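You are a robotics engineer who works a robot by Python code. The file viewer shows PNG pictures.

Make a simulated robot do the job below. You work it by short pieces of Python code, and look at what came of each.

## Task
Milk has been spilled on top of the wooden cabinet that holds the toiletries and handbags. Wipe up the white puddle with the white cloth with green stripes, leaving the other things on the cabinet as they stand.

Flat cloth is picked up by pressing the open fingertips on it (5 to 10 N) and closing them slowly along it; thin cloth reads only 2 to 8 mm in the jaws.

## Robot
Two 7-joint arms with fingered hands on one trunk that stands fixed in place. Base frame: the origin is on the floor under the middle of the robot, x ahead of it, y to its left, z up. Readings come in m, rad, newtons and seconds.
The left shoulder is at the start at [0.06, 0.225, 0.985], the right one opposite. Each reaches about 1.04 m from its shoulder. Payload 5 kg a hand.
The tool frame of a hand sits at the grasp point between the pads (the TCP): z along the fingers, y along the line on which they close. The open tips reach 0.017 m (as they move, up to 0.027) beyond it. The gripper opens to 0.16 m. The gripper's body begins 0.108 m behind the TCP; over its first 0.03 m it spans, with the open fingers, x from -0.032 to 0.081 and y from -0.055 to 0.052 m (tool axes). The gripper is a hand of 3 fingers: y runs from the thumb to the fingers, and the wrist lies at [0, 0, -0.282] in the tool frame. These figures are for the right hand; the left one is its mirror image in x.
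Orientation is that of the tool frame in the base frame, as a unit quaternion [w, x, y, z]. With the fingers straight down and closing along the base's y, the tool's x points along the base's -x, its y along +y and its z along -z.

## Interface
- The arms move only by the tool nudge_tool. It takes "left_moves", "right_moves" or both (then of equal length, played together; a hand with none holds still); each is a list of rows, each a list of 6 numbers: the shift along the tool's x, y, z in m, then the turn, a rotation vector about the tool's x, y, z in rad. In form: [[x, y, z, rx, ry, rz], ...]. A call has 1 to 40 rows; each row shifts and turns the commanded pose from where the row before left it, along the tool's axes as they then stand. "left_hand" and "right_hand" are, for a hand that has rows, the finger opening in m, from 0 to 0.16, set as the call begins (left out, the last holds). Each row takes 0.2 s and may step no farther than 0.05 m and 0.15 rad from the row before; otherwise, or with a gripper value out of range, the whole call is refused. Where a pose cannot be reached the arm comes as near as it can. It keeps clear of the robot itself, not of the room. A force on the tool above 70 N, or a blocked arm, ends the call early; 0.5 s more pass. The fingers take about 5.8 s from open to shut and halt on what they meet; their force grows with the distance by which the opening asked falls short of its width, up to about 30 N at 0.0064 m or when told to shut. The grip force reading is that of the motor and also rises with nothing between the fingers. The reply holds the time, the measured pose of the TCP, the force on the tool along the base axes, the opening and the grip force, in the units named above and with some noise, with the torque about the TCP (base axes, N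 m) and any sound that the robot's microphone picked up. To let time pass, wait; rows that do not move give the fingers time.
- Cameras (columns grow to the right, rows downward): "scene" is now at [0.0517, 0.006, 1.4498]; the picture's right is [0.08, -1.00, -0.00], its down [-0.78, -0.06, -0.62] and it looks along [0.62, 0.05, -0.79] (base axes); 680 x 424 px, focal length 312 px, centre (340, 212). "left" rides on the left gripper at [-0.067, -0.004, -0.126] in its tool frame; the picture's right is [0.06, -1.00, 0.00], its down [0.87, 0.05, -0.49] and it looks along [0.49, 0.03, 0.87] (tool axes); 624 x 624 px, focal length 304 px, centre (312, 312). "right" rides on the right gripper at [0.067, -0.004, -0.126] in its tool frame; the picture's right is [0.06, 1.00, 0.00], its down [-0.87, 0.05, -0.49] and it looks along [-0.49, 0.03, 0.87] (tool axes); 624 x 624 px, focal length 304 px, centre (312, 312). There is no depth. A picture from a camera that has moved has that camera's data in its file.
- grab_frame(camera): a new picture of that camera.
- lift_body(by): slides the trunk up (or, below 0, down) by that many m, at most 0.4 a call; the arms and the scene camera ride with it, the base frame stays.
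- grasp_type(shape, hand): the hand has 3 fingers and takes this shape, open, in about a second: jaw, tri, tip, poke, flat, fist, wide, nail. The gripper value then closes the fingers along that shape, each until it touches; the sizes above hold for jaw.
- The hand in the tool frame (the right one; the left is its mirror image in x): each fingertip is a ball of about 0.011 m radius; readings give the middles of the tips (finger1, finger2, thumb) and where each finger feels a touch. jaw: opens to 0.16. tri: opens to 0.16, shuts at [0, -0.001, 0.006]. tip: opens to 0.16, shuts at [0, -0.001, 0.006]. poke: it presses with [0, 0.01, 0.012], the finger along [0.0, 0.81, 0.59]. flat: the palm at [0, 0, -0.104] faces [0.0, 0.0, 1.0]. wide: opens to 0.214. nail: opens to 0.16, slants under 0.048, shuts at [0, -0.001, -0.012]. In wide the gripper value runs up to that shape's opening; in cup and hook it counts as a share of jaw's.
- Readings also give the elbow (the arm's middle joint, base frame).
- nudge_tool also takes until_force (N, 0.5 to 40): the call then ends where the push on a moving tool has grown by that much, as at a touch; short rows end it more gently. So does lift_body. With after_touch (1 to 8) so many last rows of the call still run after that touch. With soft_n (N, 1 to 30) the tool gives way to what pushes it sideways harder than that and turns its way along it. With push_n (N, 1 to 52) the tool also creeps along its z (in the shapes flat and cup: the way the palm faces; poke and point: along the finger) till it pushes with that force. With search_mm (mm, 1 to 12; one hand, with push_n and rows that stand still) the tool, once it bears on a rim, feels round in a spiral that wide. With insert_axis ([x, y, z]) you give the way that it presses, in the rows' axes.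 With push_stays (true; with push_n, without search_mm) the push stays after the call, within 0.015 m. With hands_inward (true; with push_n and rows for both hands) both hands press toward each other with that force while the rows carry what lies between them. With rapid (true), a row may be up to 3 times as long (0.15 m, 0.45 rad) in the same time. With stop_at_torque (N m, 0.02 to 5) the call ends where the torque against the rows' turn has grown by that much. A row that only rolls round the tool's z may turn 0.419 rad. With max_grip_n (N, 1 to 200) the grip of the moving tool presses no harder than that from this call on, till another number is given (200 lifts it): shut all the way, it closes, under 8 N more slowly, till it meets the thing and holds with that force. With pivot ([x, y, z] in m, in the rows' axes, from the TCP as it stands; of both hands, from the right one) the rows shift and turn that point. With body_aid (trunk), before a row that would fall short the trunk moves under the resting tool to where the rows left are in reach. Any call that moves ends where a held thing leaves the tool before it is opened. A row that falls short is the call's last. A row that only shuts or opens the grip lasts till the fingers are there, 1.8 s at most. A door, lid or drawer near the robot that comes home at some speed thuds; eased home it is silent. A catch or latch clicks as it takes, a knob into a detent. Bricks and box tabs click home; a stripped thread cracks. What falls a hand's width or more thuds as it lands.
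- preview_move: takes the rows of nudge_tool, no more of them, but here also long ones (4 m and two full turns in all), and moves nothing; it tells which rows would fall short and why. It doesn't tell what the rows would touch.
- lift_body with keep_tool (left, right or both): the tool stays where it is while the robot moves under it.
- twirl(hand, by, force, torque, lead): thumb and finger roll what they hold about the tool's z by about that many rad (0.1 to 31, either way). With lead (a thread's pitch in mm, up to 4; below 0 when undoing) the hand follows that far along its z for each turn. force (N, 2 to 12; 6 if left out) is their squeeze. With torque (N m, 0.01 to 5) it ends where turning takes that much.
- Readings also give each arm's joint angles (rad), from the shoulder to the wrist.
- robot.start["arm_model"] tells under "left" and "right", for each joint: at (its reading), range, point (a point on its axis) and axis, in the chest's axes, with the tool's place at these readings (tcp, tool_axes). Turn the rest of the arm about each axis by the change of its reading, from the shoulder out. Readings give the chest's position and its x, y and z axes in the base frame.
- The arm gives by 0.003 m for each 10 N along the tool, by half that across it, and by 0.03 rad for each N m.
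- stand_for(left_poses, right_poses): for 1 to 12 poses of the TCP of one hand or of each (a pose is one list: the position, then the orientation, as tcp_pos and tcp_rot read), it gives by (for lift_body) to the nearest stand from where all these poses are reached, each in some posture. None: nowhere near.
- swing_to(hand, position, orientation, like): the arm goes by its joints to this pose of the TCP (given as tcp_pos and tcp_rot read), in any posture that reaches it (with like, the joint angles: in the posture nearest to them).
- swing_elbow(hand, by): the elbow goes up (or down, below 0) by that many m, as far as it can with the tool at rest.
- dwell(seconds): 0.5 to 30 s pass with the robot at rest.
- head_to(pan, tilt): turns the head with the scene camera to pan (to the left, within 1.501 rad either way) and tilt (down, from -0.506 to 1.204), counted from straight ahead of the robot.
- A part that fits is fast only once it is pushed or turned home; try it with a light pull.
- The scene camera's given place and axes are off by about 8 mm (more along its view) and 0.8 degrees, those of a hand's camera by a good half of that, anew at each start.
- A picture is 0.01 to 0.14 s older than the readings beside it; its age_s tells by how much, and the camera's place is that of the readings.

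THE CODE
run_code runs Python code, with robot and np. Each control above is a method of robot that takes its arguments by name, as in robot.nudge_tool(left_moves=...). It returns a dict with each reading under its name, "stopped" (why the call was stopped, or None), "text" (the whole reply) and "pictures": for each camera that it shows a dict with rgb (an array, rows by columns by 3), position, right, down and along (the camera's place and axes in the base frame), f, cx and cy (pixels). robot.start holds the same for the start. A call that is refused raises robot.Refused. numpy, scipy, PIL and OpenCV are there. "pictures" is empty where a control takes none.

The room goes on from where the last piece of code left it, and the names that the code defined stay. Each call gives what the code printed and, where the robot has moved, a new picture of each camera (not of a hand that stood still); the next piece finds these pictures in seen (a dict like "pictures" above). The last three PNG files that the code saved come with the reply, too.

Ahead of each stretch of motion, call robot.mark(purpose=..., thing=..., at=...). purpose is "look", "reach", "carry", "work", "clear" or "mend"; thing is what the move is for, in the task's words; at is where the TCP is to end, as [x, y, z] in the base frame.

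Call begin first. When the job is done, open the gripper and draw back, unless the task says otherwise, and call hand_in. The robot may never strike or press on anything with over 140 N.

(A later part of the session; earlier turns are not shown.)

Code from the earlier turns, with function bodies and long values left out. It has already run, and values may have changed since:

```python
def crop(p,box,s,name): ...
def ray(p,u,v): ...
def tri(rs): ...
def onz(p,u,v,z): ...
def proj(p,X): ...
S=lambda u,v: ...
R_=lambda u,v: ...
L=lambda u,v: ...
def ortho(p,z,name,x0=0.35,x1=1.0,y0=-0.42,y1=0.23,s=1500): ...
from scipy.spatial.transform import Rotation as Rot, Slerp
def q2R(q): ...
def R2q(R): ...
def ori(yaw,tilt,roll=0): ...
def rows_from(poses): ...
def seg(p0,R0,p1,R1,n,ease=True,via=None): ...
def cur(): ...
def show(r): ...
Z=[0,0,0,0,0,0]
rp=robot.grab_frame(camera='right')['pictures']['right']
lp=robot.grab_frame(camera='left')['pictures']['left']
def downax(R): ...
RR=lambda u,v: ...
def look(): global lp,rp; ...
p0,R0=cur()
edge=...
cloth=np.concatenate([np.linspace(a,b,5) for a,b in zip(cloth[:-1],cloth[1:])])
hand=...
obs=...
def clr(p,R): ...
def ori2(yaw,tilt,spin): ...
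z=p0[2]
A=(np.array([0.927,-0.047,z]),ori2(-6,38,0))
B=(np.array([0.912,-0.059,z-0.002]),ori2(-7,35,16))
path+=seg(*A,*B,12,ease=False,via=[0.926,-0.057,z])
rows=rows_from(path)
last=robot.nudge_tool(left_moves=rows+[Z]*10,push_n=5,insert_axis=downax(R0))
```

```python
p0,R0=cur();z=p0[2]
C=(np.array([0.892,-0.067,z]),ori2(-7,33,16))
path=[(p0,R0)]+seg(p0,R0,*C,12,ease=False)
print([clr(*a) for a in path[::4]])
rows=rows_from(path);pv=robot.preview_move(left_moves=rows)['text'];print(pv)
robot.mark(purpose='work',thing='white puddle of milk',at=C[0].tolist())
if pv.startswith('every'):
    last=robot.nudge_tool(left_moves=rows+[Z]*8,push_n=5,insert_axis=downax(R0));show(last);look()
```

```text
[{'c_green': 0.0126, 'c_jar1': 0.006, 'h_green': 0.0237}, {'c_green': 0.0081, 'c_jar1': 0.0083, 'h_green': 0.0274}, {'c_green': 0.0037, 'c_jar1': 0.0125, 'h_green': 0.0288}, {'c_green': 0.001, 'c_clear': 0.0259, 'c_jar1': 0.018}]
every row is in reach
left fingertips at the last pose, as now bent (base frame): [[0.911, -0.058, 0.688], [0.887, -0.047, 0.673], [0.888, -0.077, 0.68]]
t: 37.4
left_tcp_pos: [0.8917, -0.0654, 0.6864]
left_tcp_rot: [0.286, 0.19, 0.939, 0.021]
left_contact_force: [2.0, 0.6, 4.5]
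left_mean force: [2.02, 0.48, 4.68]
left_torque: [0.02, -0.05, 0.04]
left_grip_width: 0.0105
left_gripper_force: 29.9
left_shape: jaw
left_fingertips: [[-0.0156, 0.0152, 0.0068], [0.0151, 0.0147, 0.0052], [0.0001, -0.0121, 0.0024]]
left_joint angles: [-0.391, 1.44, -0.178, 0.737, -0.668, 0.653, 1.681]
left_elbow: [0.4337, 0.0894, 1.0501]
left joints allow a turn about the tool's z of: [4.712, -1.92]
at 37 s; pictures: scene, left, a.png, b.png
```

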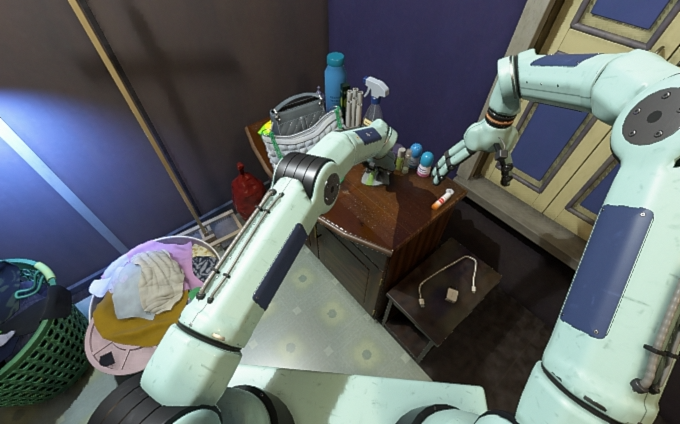

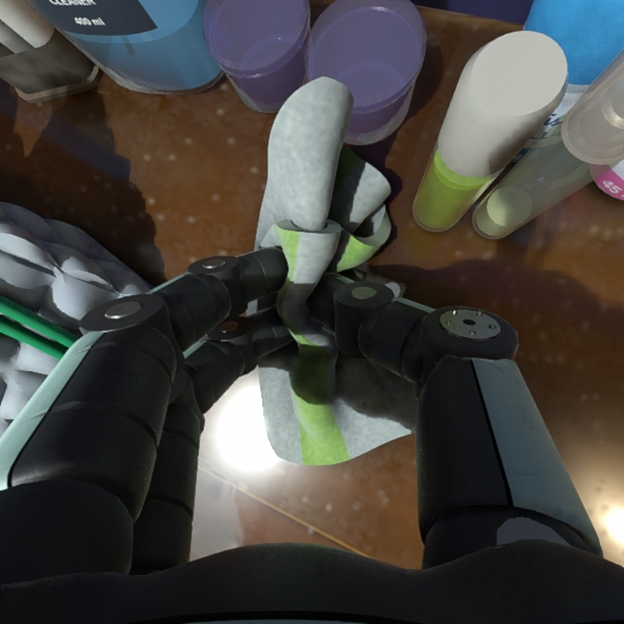

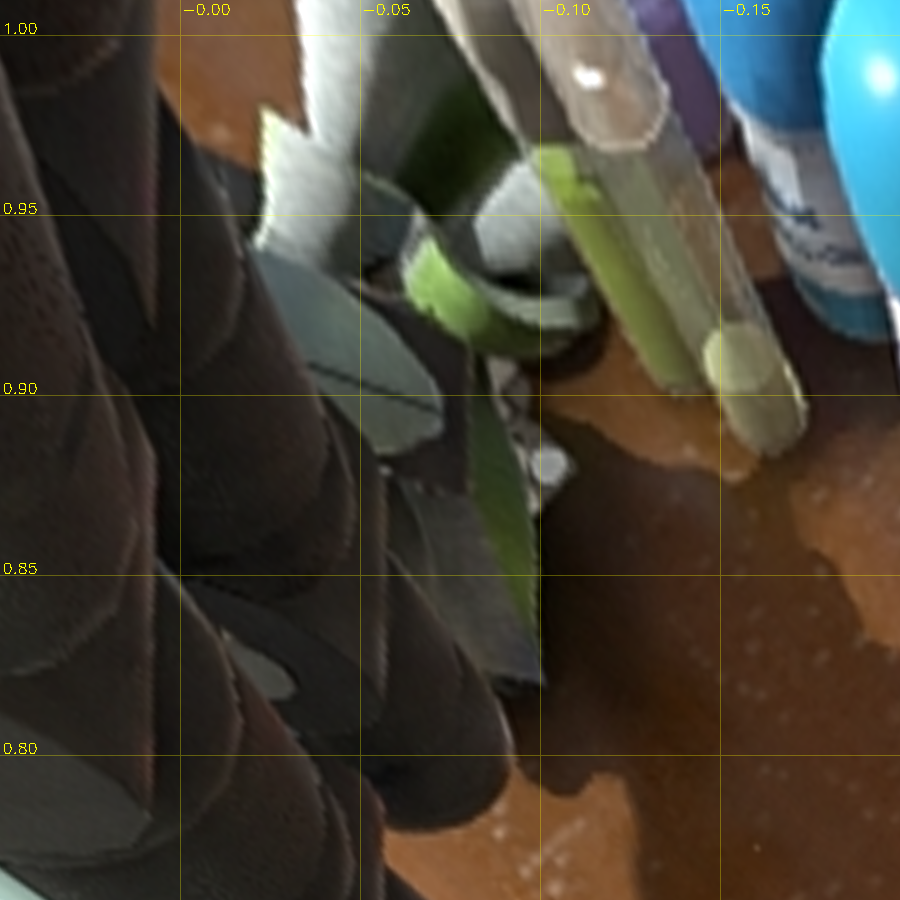

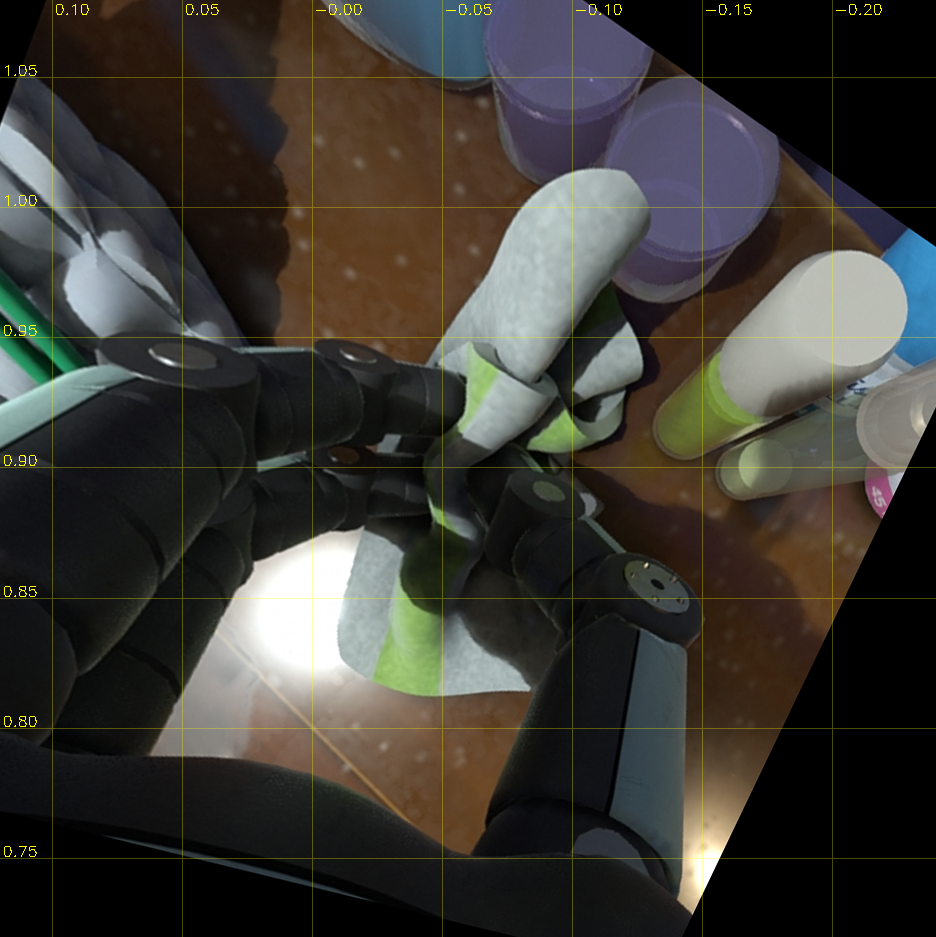

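```python
p0,R0=cur();z=p0[2]
D=(np.array([0.85,-0.066,z]),ori2(-7,33,16));E=(np.array([0.795,-0.066,z]),ori2(-7,29,14))
path=[(p0,R0)]+seg(p0,R0,*D,20,ease=False)+seg(*D,*E,18,ease=False)
rows=rows_from(path);pv=robot.preview_move(left_moves=rows)['text'];print(pv)
robot.mark(purpose='work',thing='white puddle of milk',at=E[0].tolist())
if pv.startswith('every'):
    last=robot.nudge_tool(left_moves=rows,push_n=5,insert_axis=downax(R0));show(last);look()
crop(lp,(120,20,440,300),3,'c.png')
```

```text
every row is in reach
left fingertips at the last pose, as now bent (base frame): [[0.814, -0.056, 0.687], [0.789, -0.047, 0.674], [0.791, -0.076, 0.681]]
t: 45.4
left_tcp_pos: [0.7971, -0.0653, 0.6868]
left_tcp_rot: [0.249, 0.181, 0.951, 0.014]
left_contact_force: [2.8, 0.1, 5.4]
left_torque: [0.02, -0.01, 0.09]
left_grip_width: 0.0104
left_gripper_force: 29.9
left_shape: jaw
left_fingertips: [[-0.0156, 0.0152, 0.0068], [0.0151, 0.0147, 0.0052], [0.0001, -0.0121, 0.0024]]
left_joint angles: [-0.532, 1.234, -0.281, 1.232, -0.628, 0.45, 1.925]
left_elbow: [0.4025, 0.08, 1.1401]
left joints allow a turn about the tool's z of: [5.236, -2.269]
at 45 s; pictures: scene, left, a.png, b.png, c.png
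```

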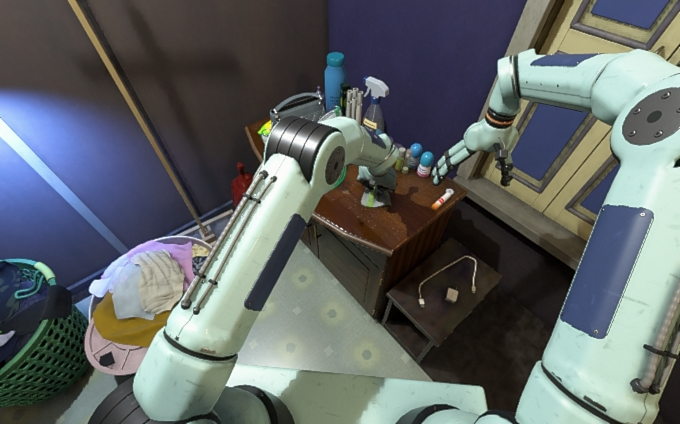

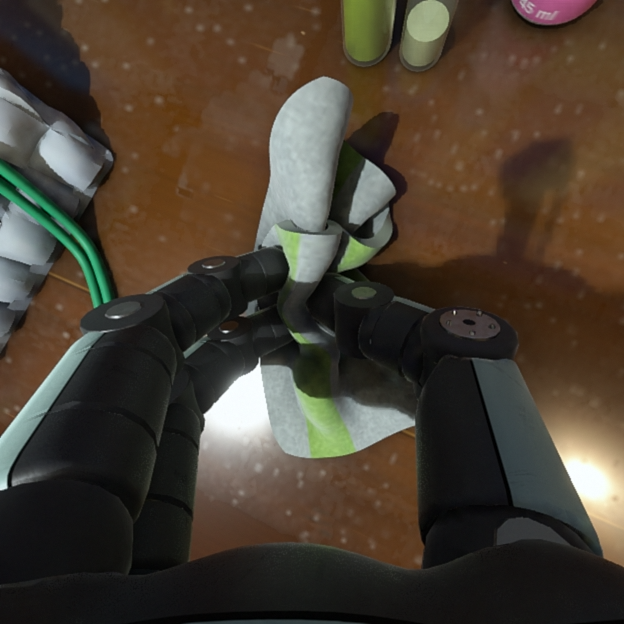

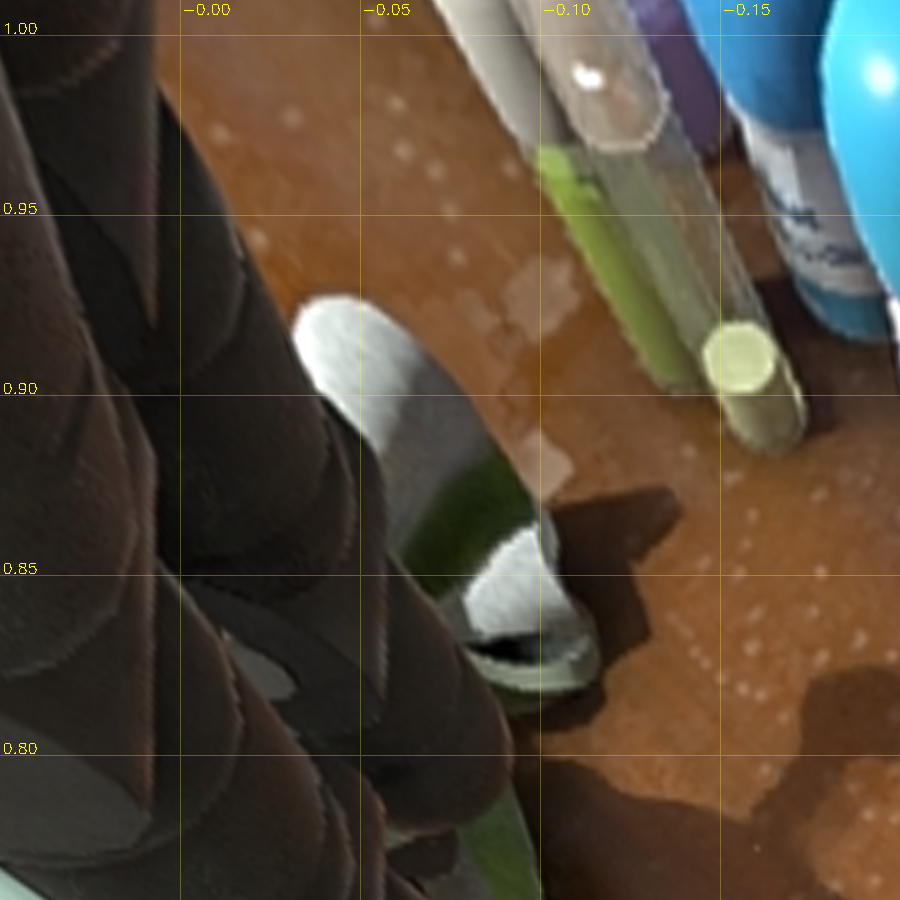

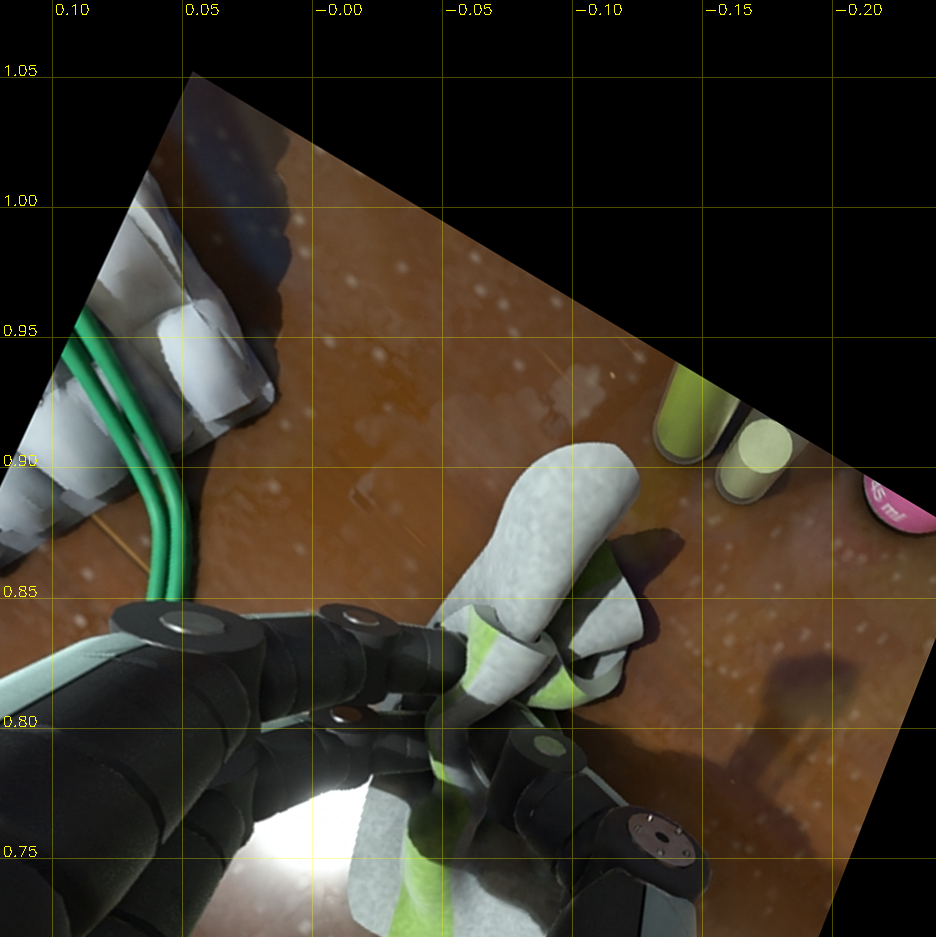

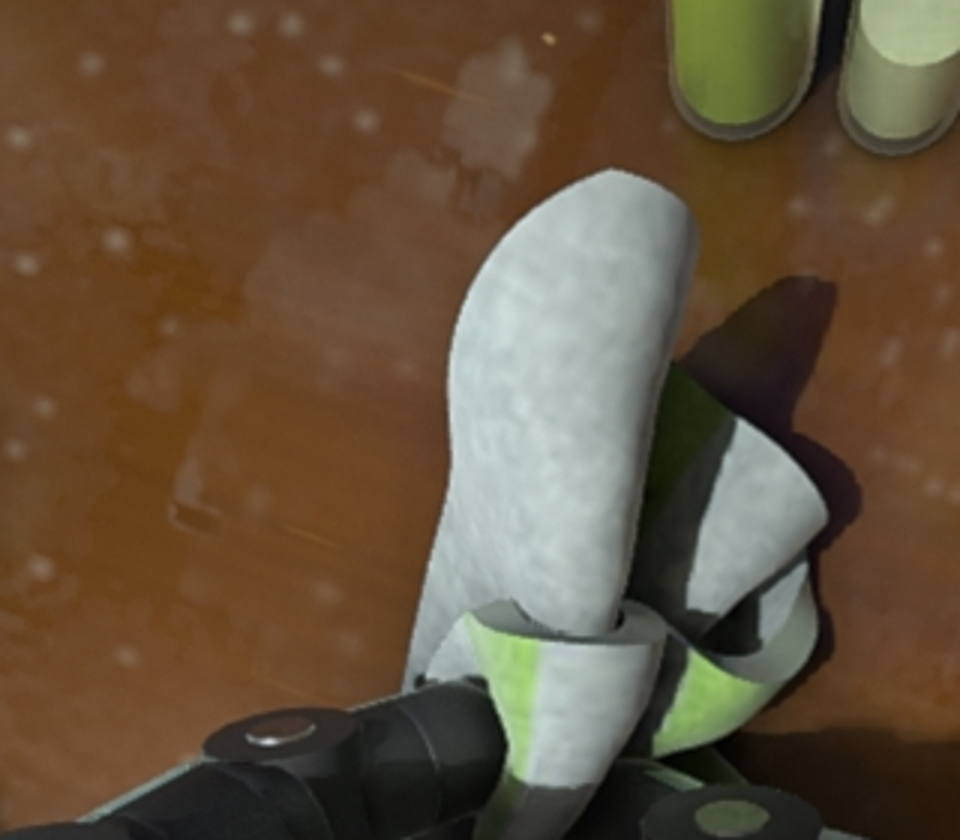

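```python
from scipy.interpolate import PchipInterpolator
def spline(keys,p0,R0,step=0.005):
    K=np.array(keys,float);s=np.r_[0,np.cumsum(np.linalg.norm(np.diff(K[:,:2],axis=0),axis=1))]
    f=PchipInterpolator(s,K);n=int(np.ceil(s[-1]/step))
    return [(p0,R0)]+[(np.array([k[0],k[1],p0[2]]),ori2(*k[2:])) for k in f(np.linspace(0,s[-1],n+1))[1:]]
def wipe(path,n=6):
    global last
    rows=rows_from(path);print(len(rows));pv=robot.preview_move(left_moves=rows)['text'];print(pv)
    assert pv.startswith('every')
    robot.mark(purpose='work',thing='white puddle of milk',at=path[-1][0].tolist())
    last=robot.nudge_tool(left_moves=rows,push_n=n,insert_axis=downax(path[0][1]));show(last)
rp_1=rp;lp_1=lp
p0,R0=cur()
keys=[[p0[0],p0[1],-7,29,14],[0.835,-0.048,-5,31,10],[0.885,-0.043,-5,34,8],[0.92,-0.047,-6,37,10],[0.925,-0.053,-7,37.5,13],[0.916,-0.061,-7,36,17],[0.893,-0.066,-7,34,18],[0.884,-0.060,-7,34,18],[0.898,-0.055,-7,35,18],[0.914,-0.059,-7,36,18],[0.902,-0.065,-7,34,18]]
wipe(spline(keys,p0,R0,0.0056));look()
```

```text
41
Traceback (most recent call last):
  File "code17", line 15, in <module>
    wipe(spline(keys,p0,R0,0.0056));look()
    ~~~~^^^^^^^^^^^^^^^^^^^^^^^^^^^
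  File "code17", line 8, in wipe
    rows=rows_from(path);print(len(rows));pv=robot.preview_move(left_moves=rows)['text'];print(pv)
                                             ~~~~~~~~~~~~~~~~~~^^^^^^^^^^^^^^^^^
Refused: the rows must be a list of 1 to 40 entries
at 45 s; pictures: none, as the robot has not moved
```

```python
wipe(spline(keys,p0,R0,0.00575));look()
```

```text
40
every row is in reach
left fingertips at the last pose, as now bent (base frame): [[0.919, -0.057, 0.689], [0.896, -0.045, 0.674], [0.896, -0.075, 0.68]]
t: 53.9
left_tcp_pos: [0.9012, -0.0651, 0.6868]
left_tcp_rot: [0.289, 0.203, 0.935, 0.03]
left_contact_force: [2.5, 0.5, 4.5]
left_torque: [-0.01, 0.01, 0.07]
left_grip_width: 0.0105
left_gripper_force: 30.1
left_shape: jaw
left_fingertips: [[-0.0156, 0.0152, 0.0068], [0.0151, 0.0147, 0.0052], [0.0001, -0.0121, 0.0024]]
left_joint angles: [-0.394, 1.477, -0.216, 0.661, -0.606, 0.682, 1.595]
left_elbow: [0.4376, 0.087, 1.0365]
left joints allow a turn about the tool's z of: [4.712, -1.92]
at 54 s; pictures: scene, left, a.png, b.png
```

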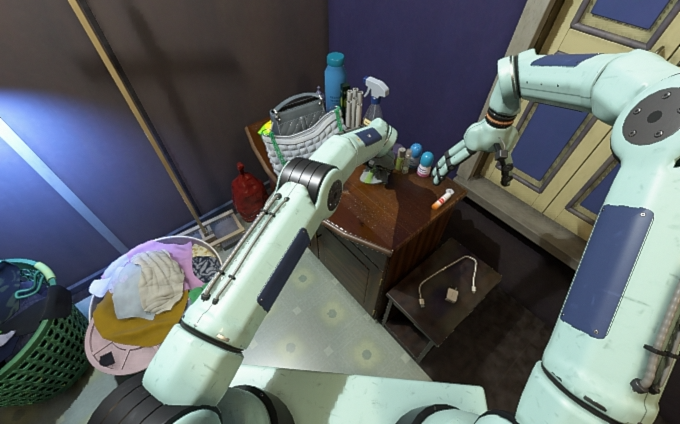

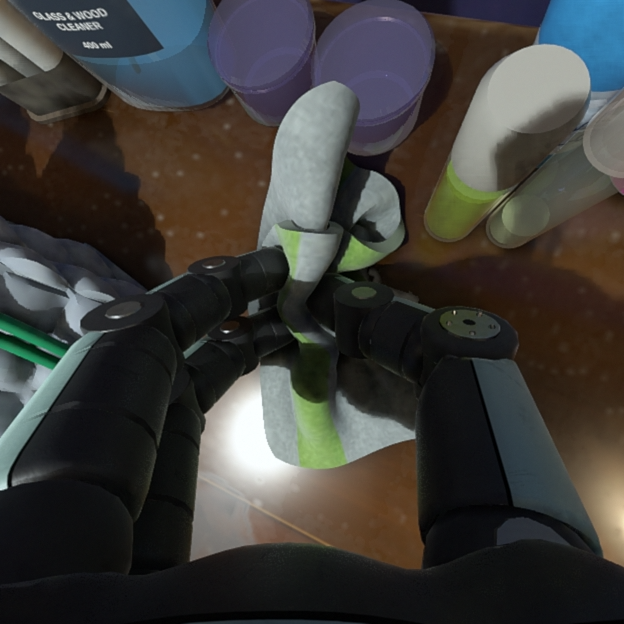

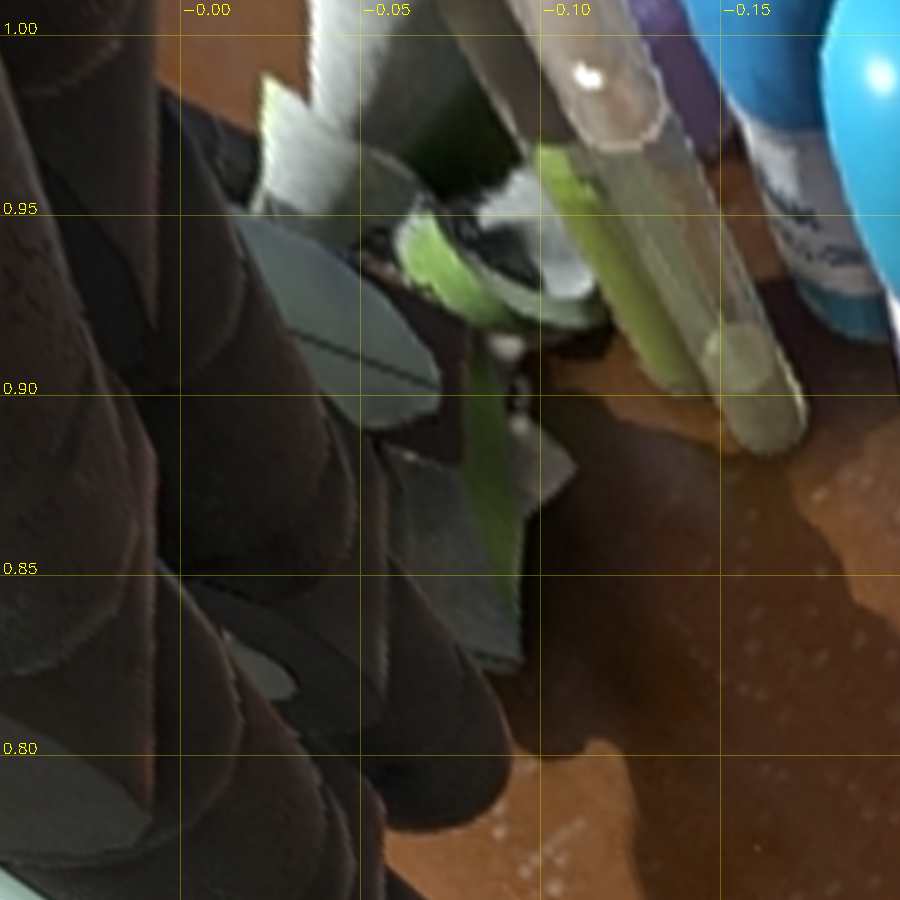

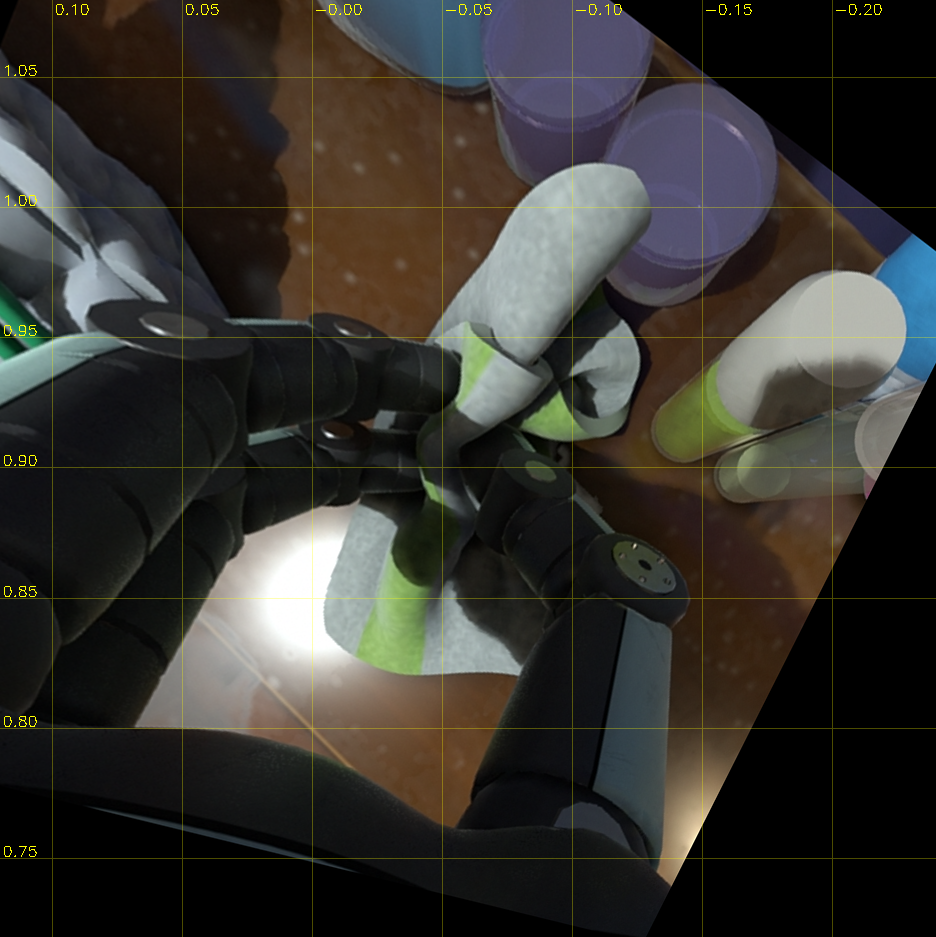

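```python
def spline(keys,p0,R0,step=0.005):
    K=np.array(keys,float);s=np.r_[0,np.cumsum(np.linalg.norm(np.diff(K[:,:2],axis=0),axis=1))]
    f=PchipInterpolator(s,K);n=min(40,int(np.ceil(s[-1]/step)))
    return [(p0,R0)]+[(np.array([k[0],k[1],p0[2]]),ori2(*k[2:])) for k in f(np.linspace(0,s[-1],n+1))[1:]]
p0,R0=cur()
keys=[[p0[0],p0[1],-7,34,18],[0.875,-0.063,-7,34,18],[0.848,-0.067,-7,33,18],[0.836,-0.061,-7,33,18],[0.852,-0.054,-7,33,18],[0.870,-0.058,-7,33,18],[0.858,-0.065,-7,33,18],[0.83,-0.069,-7,32,18],[0.80,-0.066,-7,29,17],[0.765,-0.062,-8,26,16]]
wipe(spline(keys,p0,R0,0.0055));look();crop(lp,(120,0,440,280),3,'c.png')
```

```text
39
every row is in reach
left fingertips at the last pose, as now bent (base frame): [[0.784, -0.052, 0.686], [0.759, -0.041, 0.675], [0.76, -0.071, 0.68]]
t: 62.2
left_tcp_pos: [0.7643, -0.0611, 0.686]
left_tcp_rot: [0.225, 0.205, 0.952, 0.017]
left_contact_force: [1.4, -1.4, 3.0]
left_torque: [0.0, -0.06, 0.03]
left_grip_width: 0.0105
left_gripper_force: 30.1
left_shape: jaw
left_fingertips: [[-0.0156, 0.0152, 0.0068], [0.0151, 0.0147, 0.0052], [0.0001, -0.0117, 0.0031]]
left_joint angles: [-0.569, 1.189, -0.312, 1.335, -0.536, 0.433, 1.824]
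left_elbow: [0.3901, 0.08, 1.1589]
left joints allow a turn about the tool's z of: [5.236, -2.443]
at 62 s; pictures: scene, left, a.png, b.png, c.png
```

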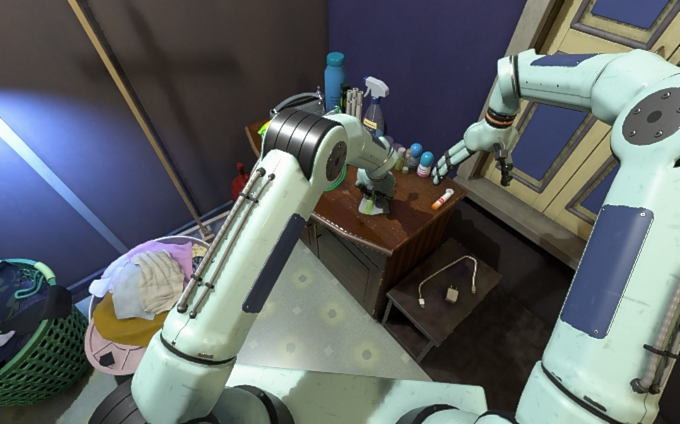

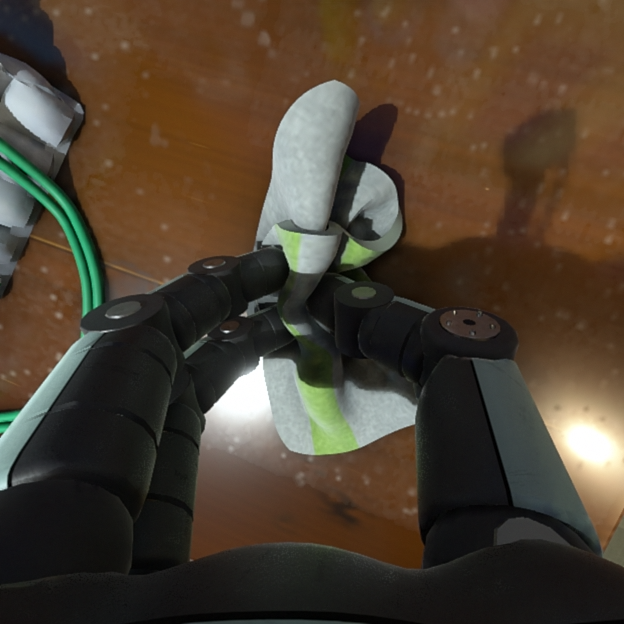

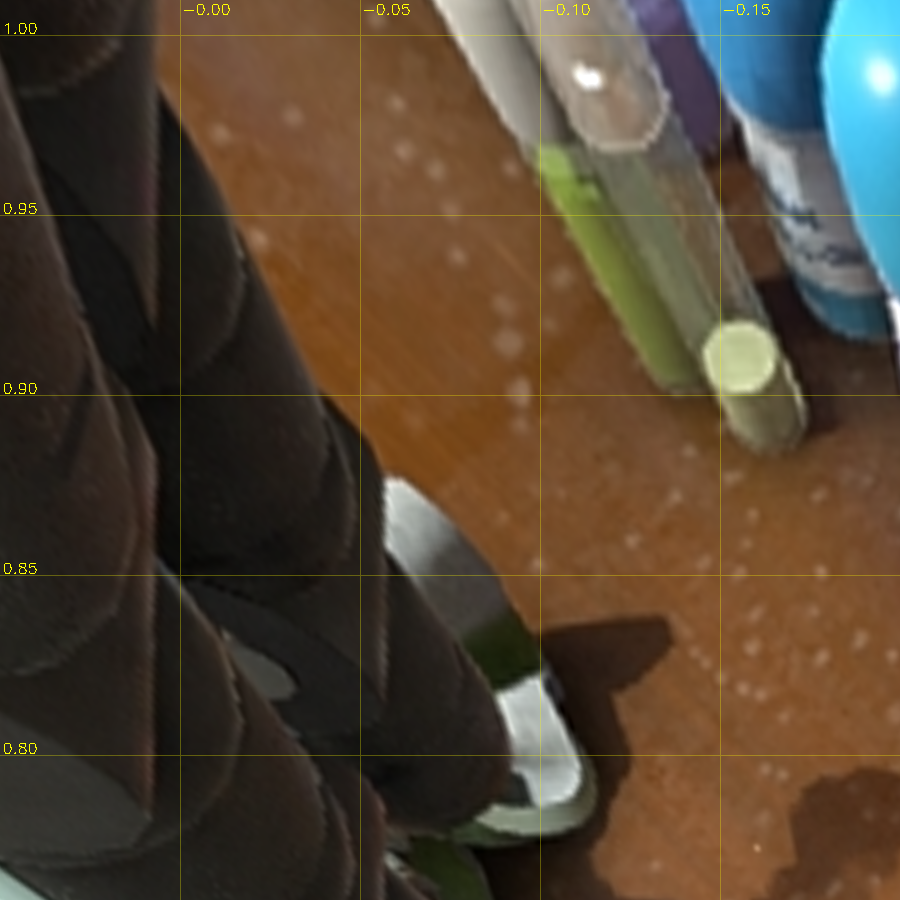

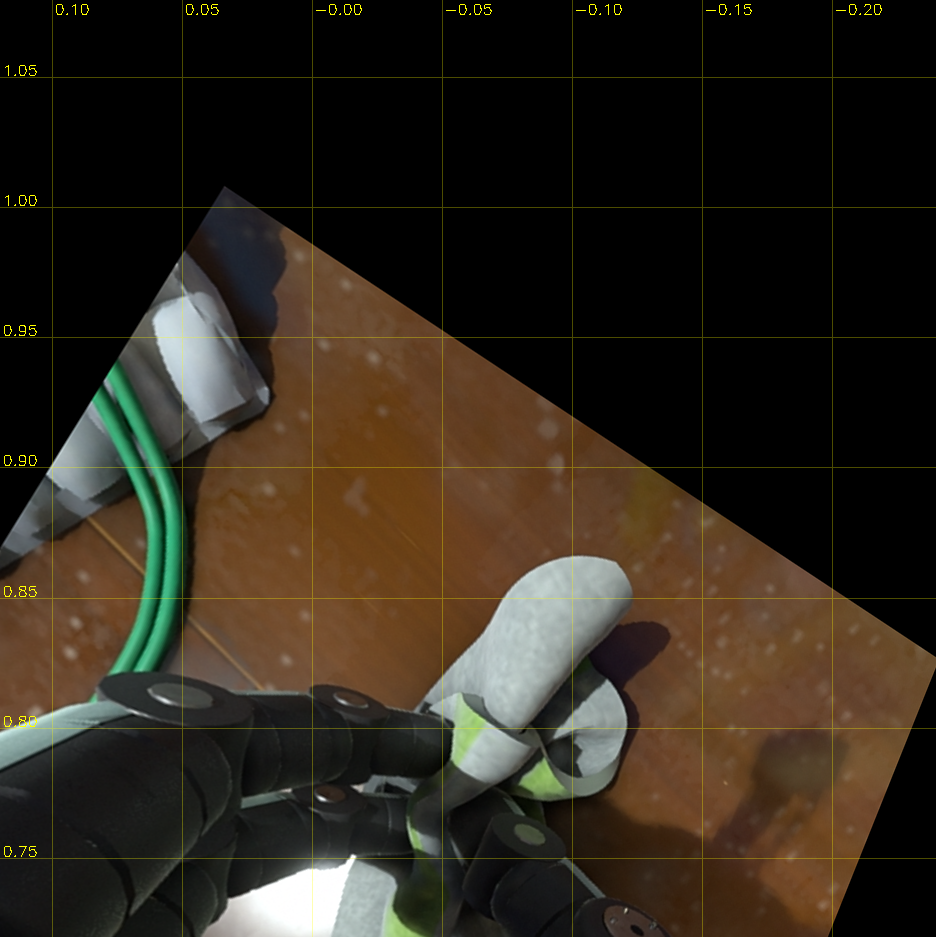

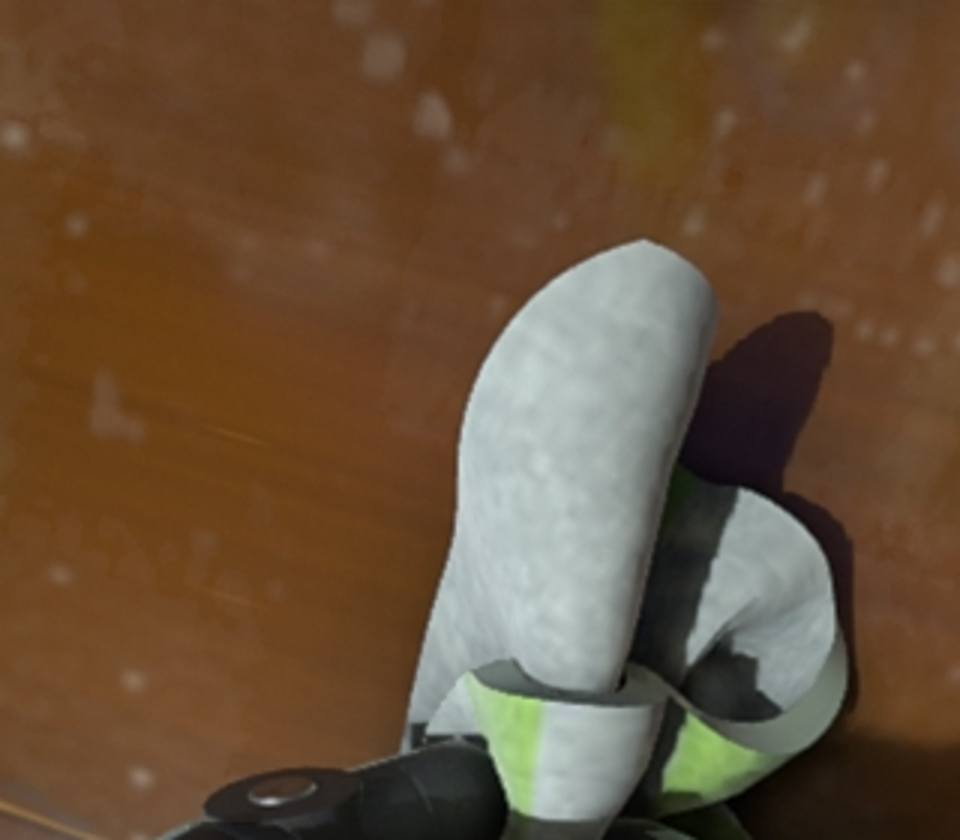

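```python
def match(lpic,pts,curve):
    c=np.concatenate([np.linspace(a,b,30) for a,b in zip(curve[:-1],curve[1:])]);out=[]
    for u,v in pts:
        res=[tri([ray(lpic,u,v),S(*q)]) for q in c];x,e=min(res,key=lambda t:t[1][0]);print((u,v),x.round(3),round(e[0],4));out.append(x)
    return out
st=match(lp_1,[(114,295),(102,258),(78,222),(40,190),(3,163)],np.array([(260,490),(315,440),(338,380),(343,300),(337,200),(317,110),(297,20)]))
bg=match(lp_1,[(114,155),(75,120),(40,100),(3,72)],np.array([(395,320),(372,220),(345,140),(320,60),(300,0)]))
crop(lp_1,(0,0,312,400),3,'a.png')
kn=np.array([[x,y,z] for x in(-.029,.029) for y,z in[(.04,-.01),(.063,-.045),(.058,-.1)]])
print((np.array([0.897,-0.034,0.687])+ori2(-3,34,10).apply(kn)).round(3))
```

```text
(114, 295) [0.85  0.045 0.666] 0.0001
(102, 258) [0.875 0.046 0.662] 0.0003
(78, 222) [0.897 0.046 0.67 ] 0.0002
(40, 190) [0.912 0.048 0.685] 0.0001
(3, 163) [0.923 0.05  0.698] 0.0001
(114, 155) [0.937 0.019 0.652] 0.0
(75, 120) [0.956 0.026 0.666] 0.0001
(40, 100) [0.96  0.031 0.681] 0.0
(3, 72) [0.972 0.037 0.691] 0.0001
[[ 0.923 -0.001  0.715]
 [ 0.908  0.023  0.746]
 [ 0.876  0.019  0.792]
 [ 0.876  0.012  0.683]
 [ 0.861  0.035  0.714]
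 [ 0.829  0.032  0.76 ]]
at 62 s; pictures: a.png
```

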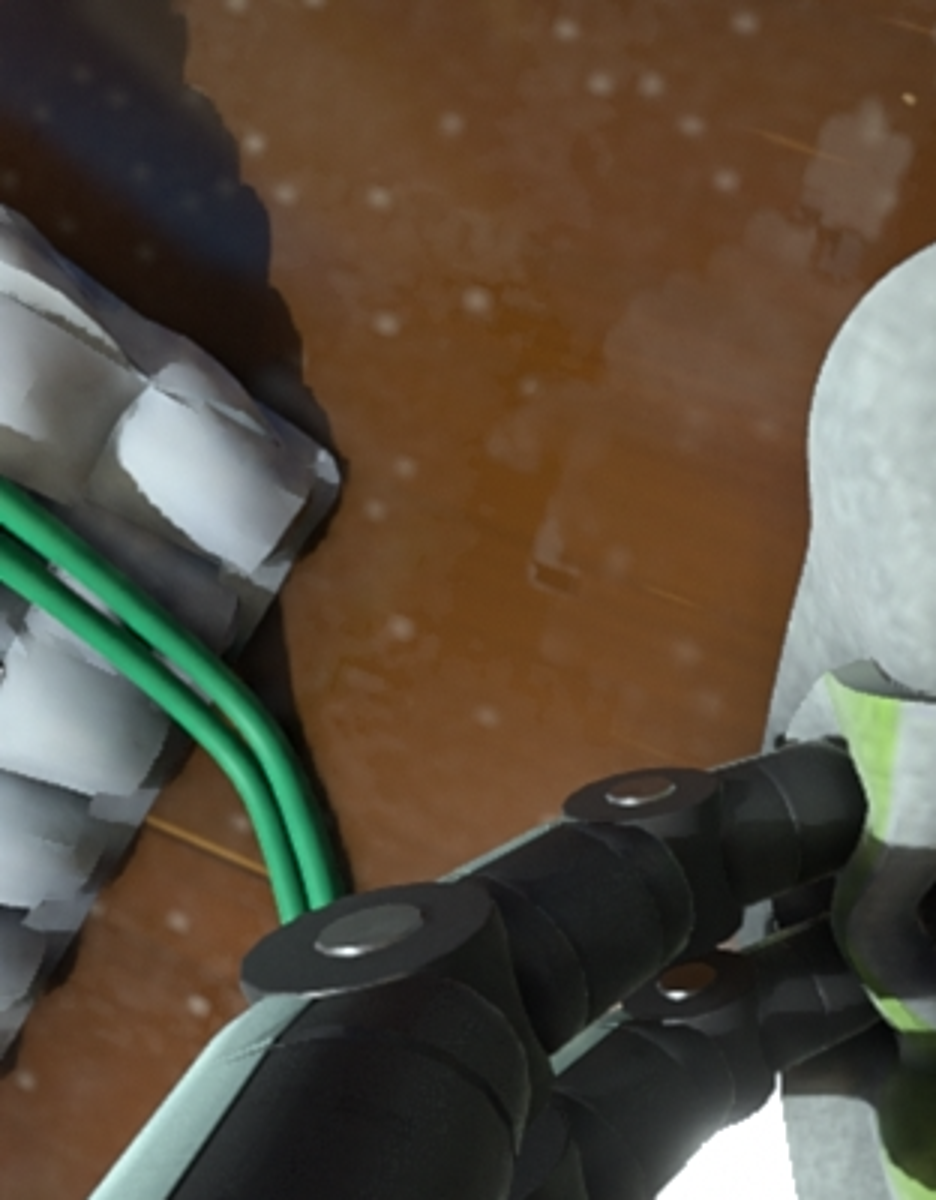

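```python
rp_2=rp;lp_2=lp
p0,R0=cur()
tk=[0,6,11,18,21,24,31,35,40]
keys=[[p0[0],p0[1],-8,26,16],[0.825,-0.040,-4,30,11],[0.875,-0.031,-3,33,7],[0.908,-0.033,-4,35,9],[0.912,-0.042,-6,35,13],[0.903,-0.050,-7,34,17],[0.865,-0.052,-7,32,17],[0.83,-0.054,-7,30,17],[0.765,-0.056,-9,25,15]]
f=PchipInterpolator(tk,np.array(keys,float))
path=[(p0,R0)]+[(np.array([k[0],k[1],p0[2]]),ori2(*k[2:])) for k in f(np.arange(1,41))]
wipe(path);look();crop(lp,(120,0,440,280),3,'c.png')
```

```text
40
every row is in reach
left fingertips at the last pose, as now bent (base frame): [[0.785, -0.047, 0.686], [0.759, -0.036, 0.674], [0.761, -0.066, 0.68]]
t: 70.6
left_tcp_pos: [0.7659, -0.0551, 0.6849]
left_tcp_rot: [0.22, 0.203, 0.954, 0.009]
left_contact_force: [2.6, 0.1, 5.5]
left_torque: [0.07, -0.08, 0.05]
left_grip_width: 0.0105
left_gripper_force: 30.0
left_shape: jaw
left_fingertips: [[-0.0156, 0.0152, 0.0068], [0.0151, 0.0147, 0.0052], [0.0001, -0.0117, 0.0031]]
left_joint angles: [-0.559, 1.189, -0.325, 1.323, -0.447, 0.442, 1.735]
left_elbow: [0.3949, 0.0814, 1.1638]
left joints allow a turn about the tool's z of: [5.061, -2.443]
at 71 s; pictures: scene, left, a.png, b.png, c.png
```

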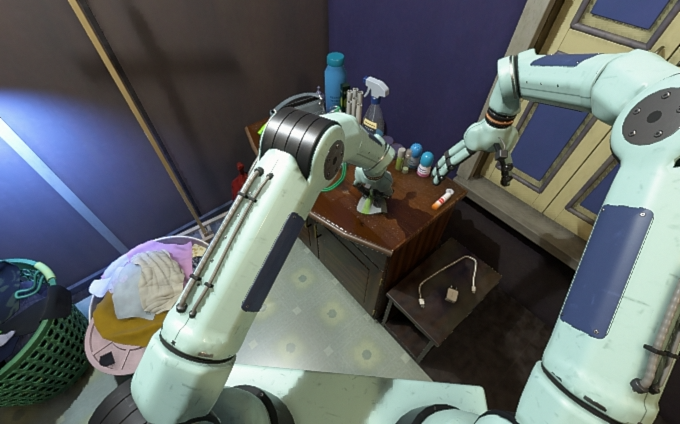

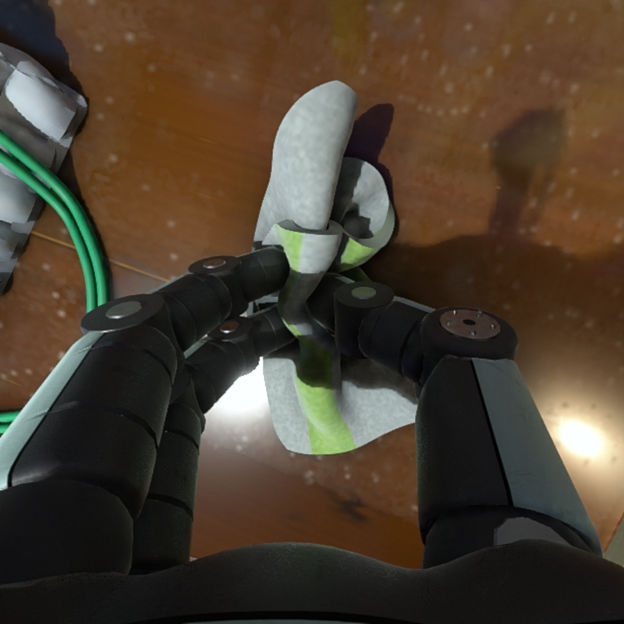

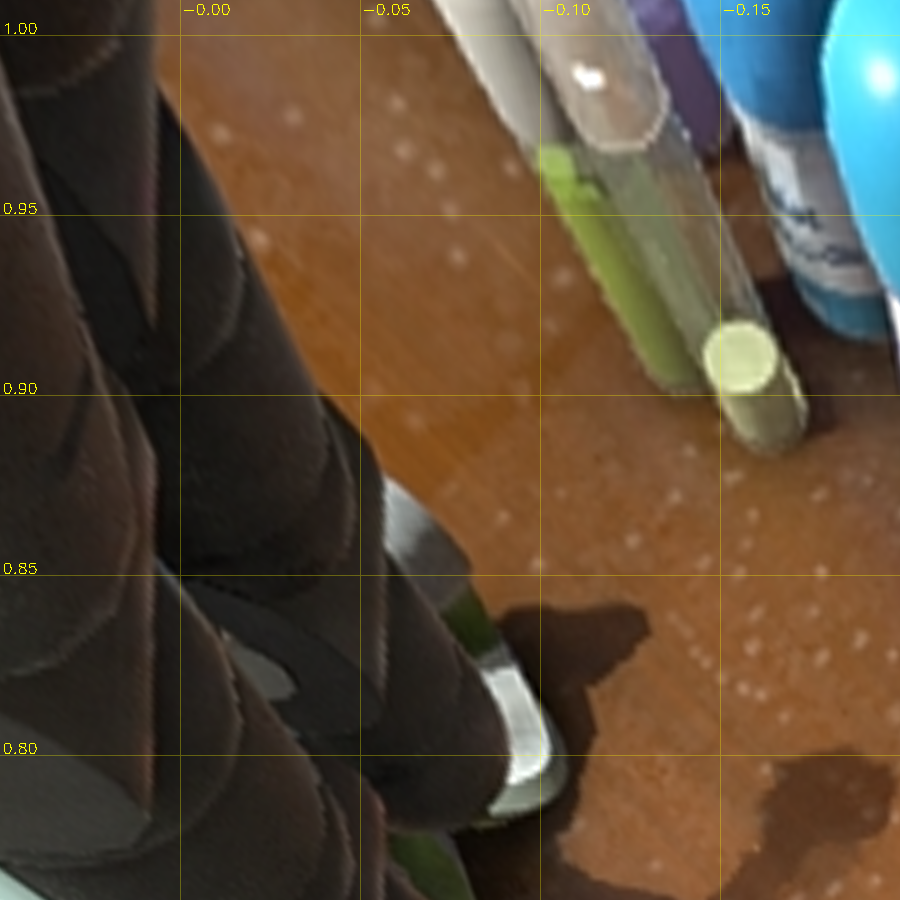

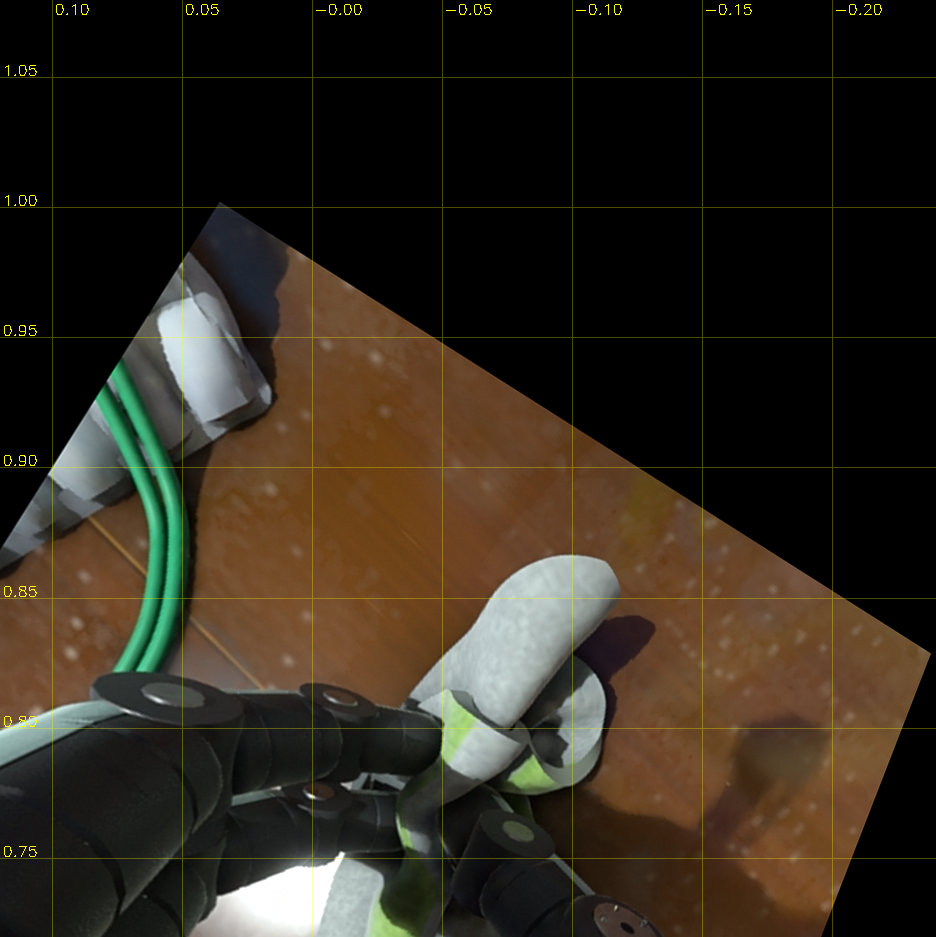

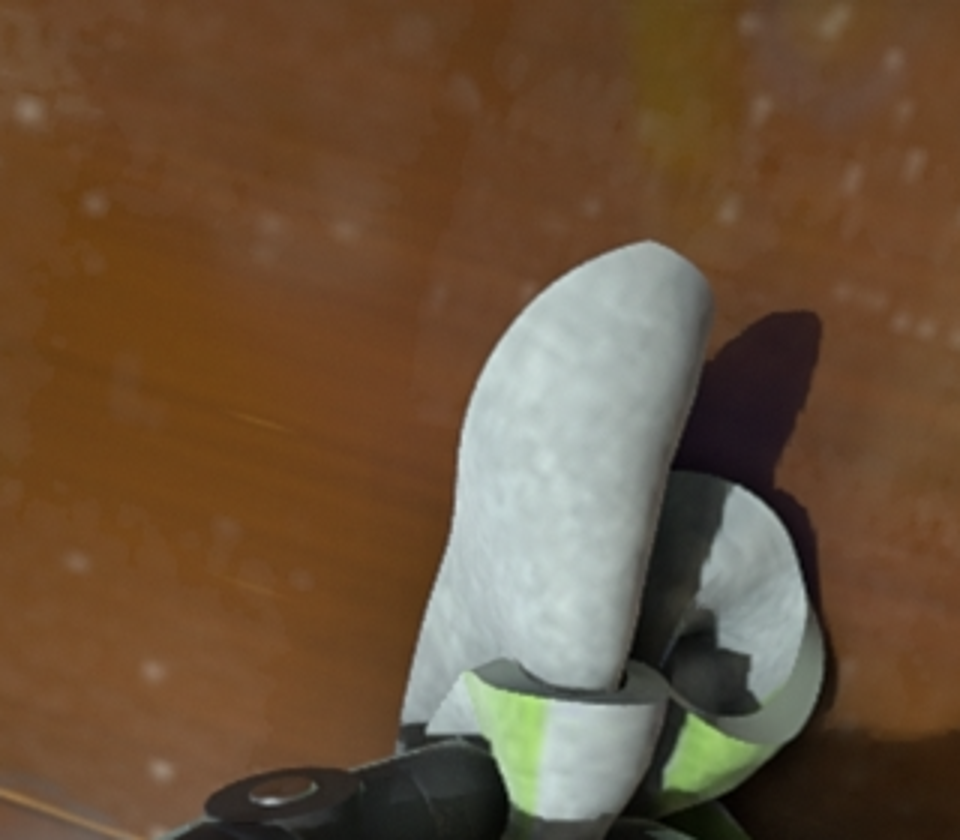

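```python
p0,R0=cur();T=np.array([0.716,-0.058,0.688])
rows=rows_from([(p0,R0)]+seg(p0,R0,T,ori(-29,0),9,via=[0.745,-0.057,0.70]))
pv=robot.preview_move(left_moves=rows)['text'];print(pv);assert pv.startswith('every')
robot.mark(purpose='carry',thing='white cloth with green stripes',at=T.tolist())
last=robot.nudge_tool(left_moves=rows);show(last)
robot.mark(purpose='clear',thing='white cloth with green stripes',at=T.tolist())
last=robot.nudge_tool(left_moves=[Z]*3,left_hand=0.08);show(last)
```

```text
every row is in reach
left fingertips at the last pose, as now bent (base frame): [[0.735, -0.052, 0.68], [0.708, -0.038, 0.681], [0.709, -0.068, 0.683]]
t: 72.7
left_tcp_pos: [0.7158, -0.0579, 0.686]
left_tcp_rot: [-0.003, 0.251, 0.968, 0.001]
left_contact_force: [1.0, -0.3, 2.0]
left_torque: [-0.03, -0.12, 0.1]
left_grip_width: 0.0107
left_gripper_force: 29.8
left_shape: jaw
left_fingertips: [[-0.0145, 0.0144, 0.0052], [0.0151, 0.0147, 0.0052], [0.0001, -0.0117, 0.0031]]
left_joint angles: [-0.45, 1.321, -0.182, 0.885, -0.524, 1.283, 1.189]
left_elbow: [0.4237, 0.0889, 1.0996]
left joints allow a turn about the tool's z of: [4.363, -2.443]
t: 74.5
left_tcp_pos: [0.7154, -0.0576, 0.6851]
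left_tcp_rot: [-0.006, 0.252, 0.968, 0.0]
left_contact_force: [0.2, -0.3, 0.0]
left_mean force: [0.27, -0.01, 0.89]
left_torque: [-0.05, -0.01, 0.0]
left_grip_width: 0.0458
left_gripper_force: 4.0
left_shape: jaw
left_fingertips: [[-0.0149, 0.0343, 0.0053], [0.0151, 0.031, 0.0047], [-0.0008, -0.0299, 0.0031]]
left_joint angles: [-0.45, 1.325, -0.182, 0.881, -0.524, 1.288, 1.185]
left_elbow: [0.4197, 0.0873, 1.1003]
left joints allow a turn about the tool's z of: [4.363, -2.443]
at 74 s; pictures: scene, left
```

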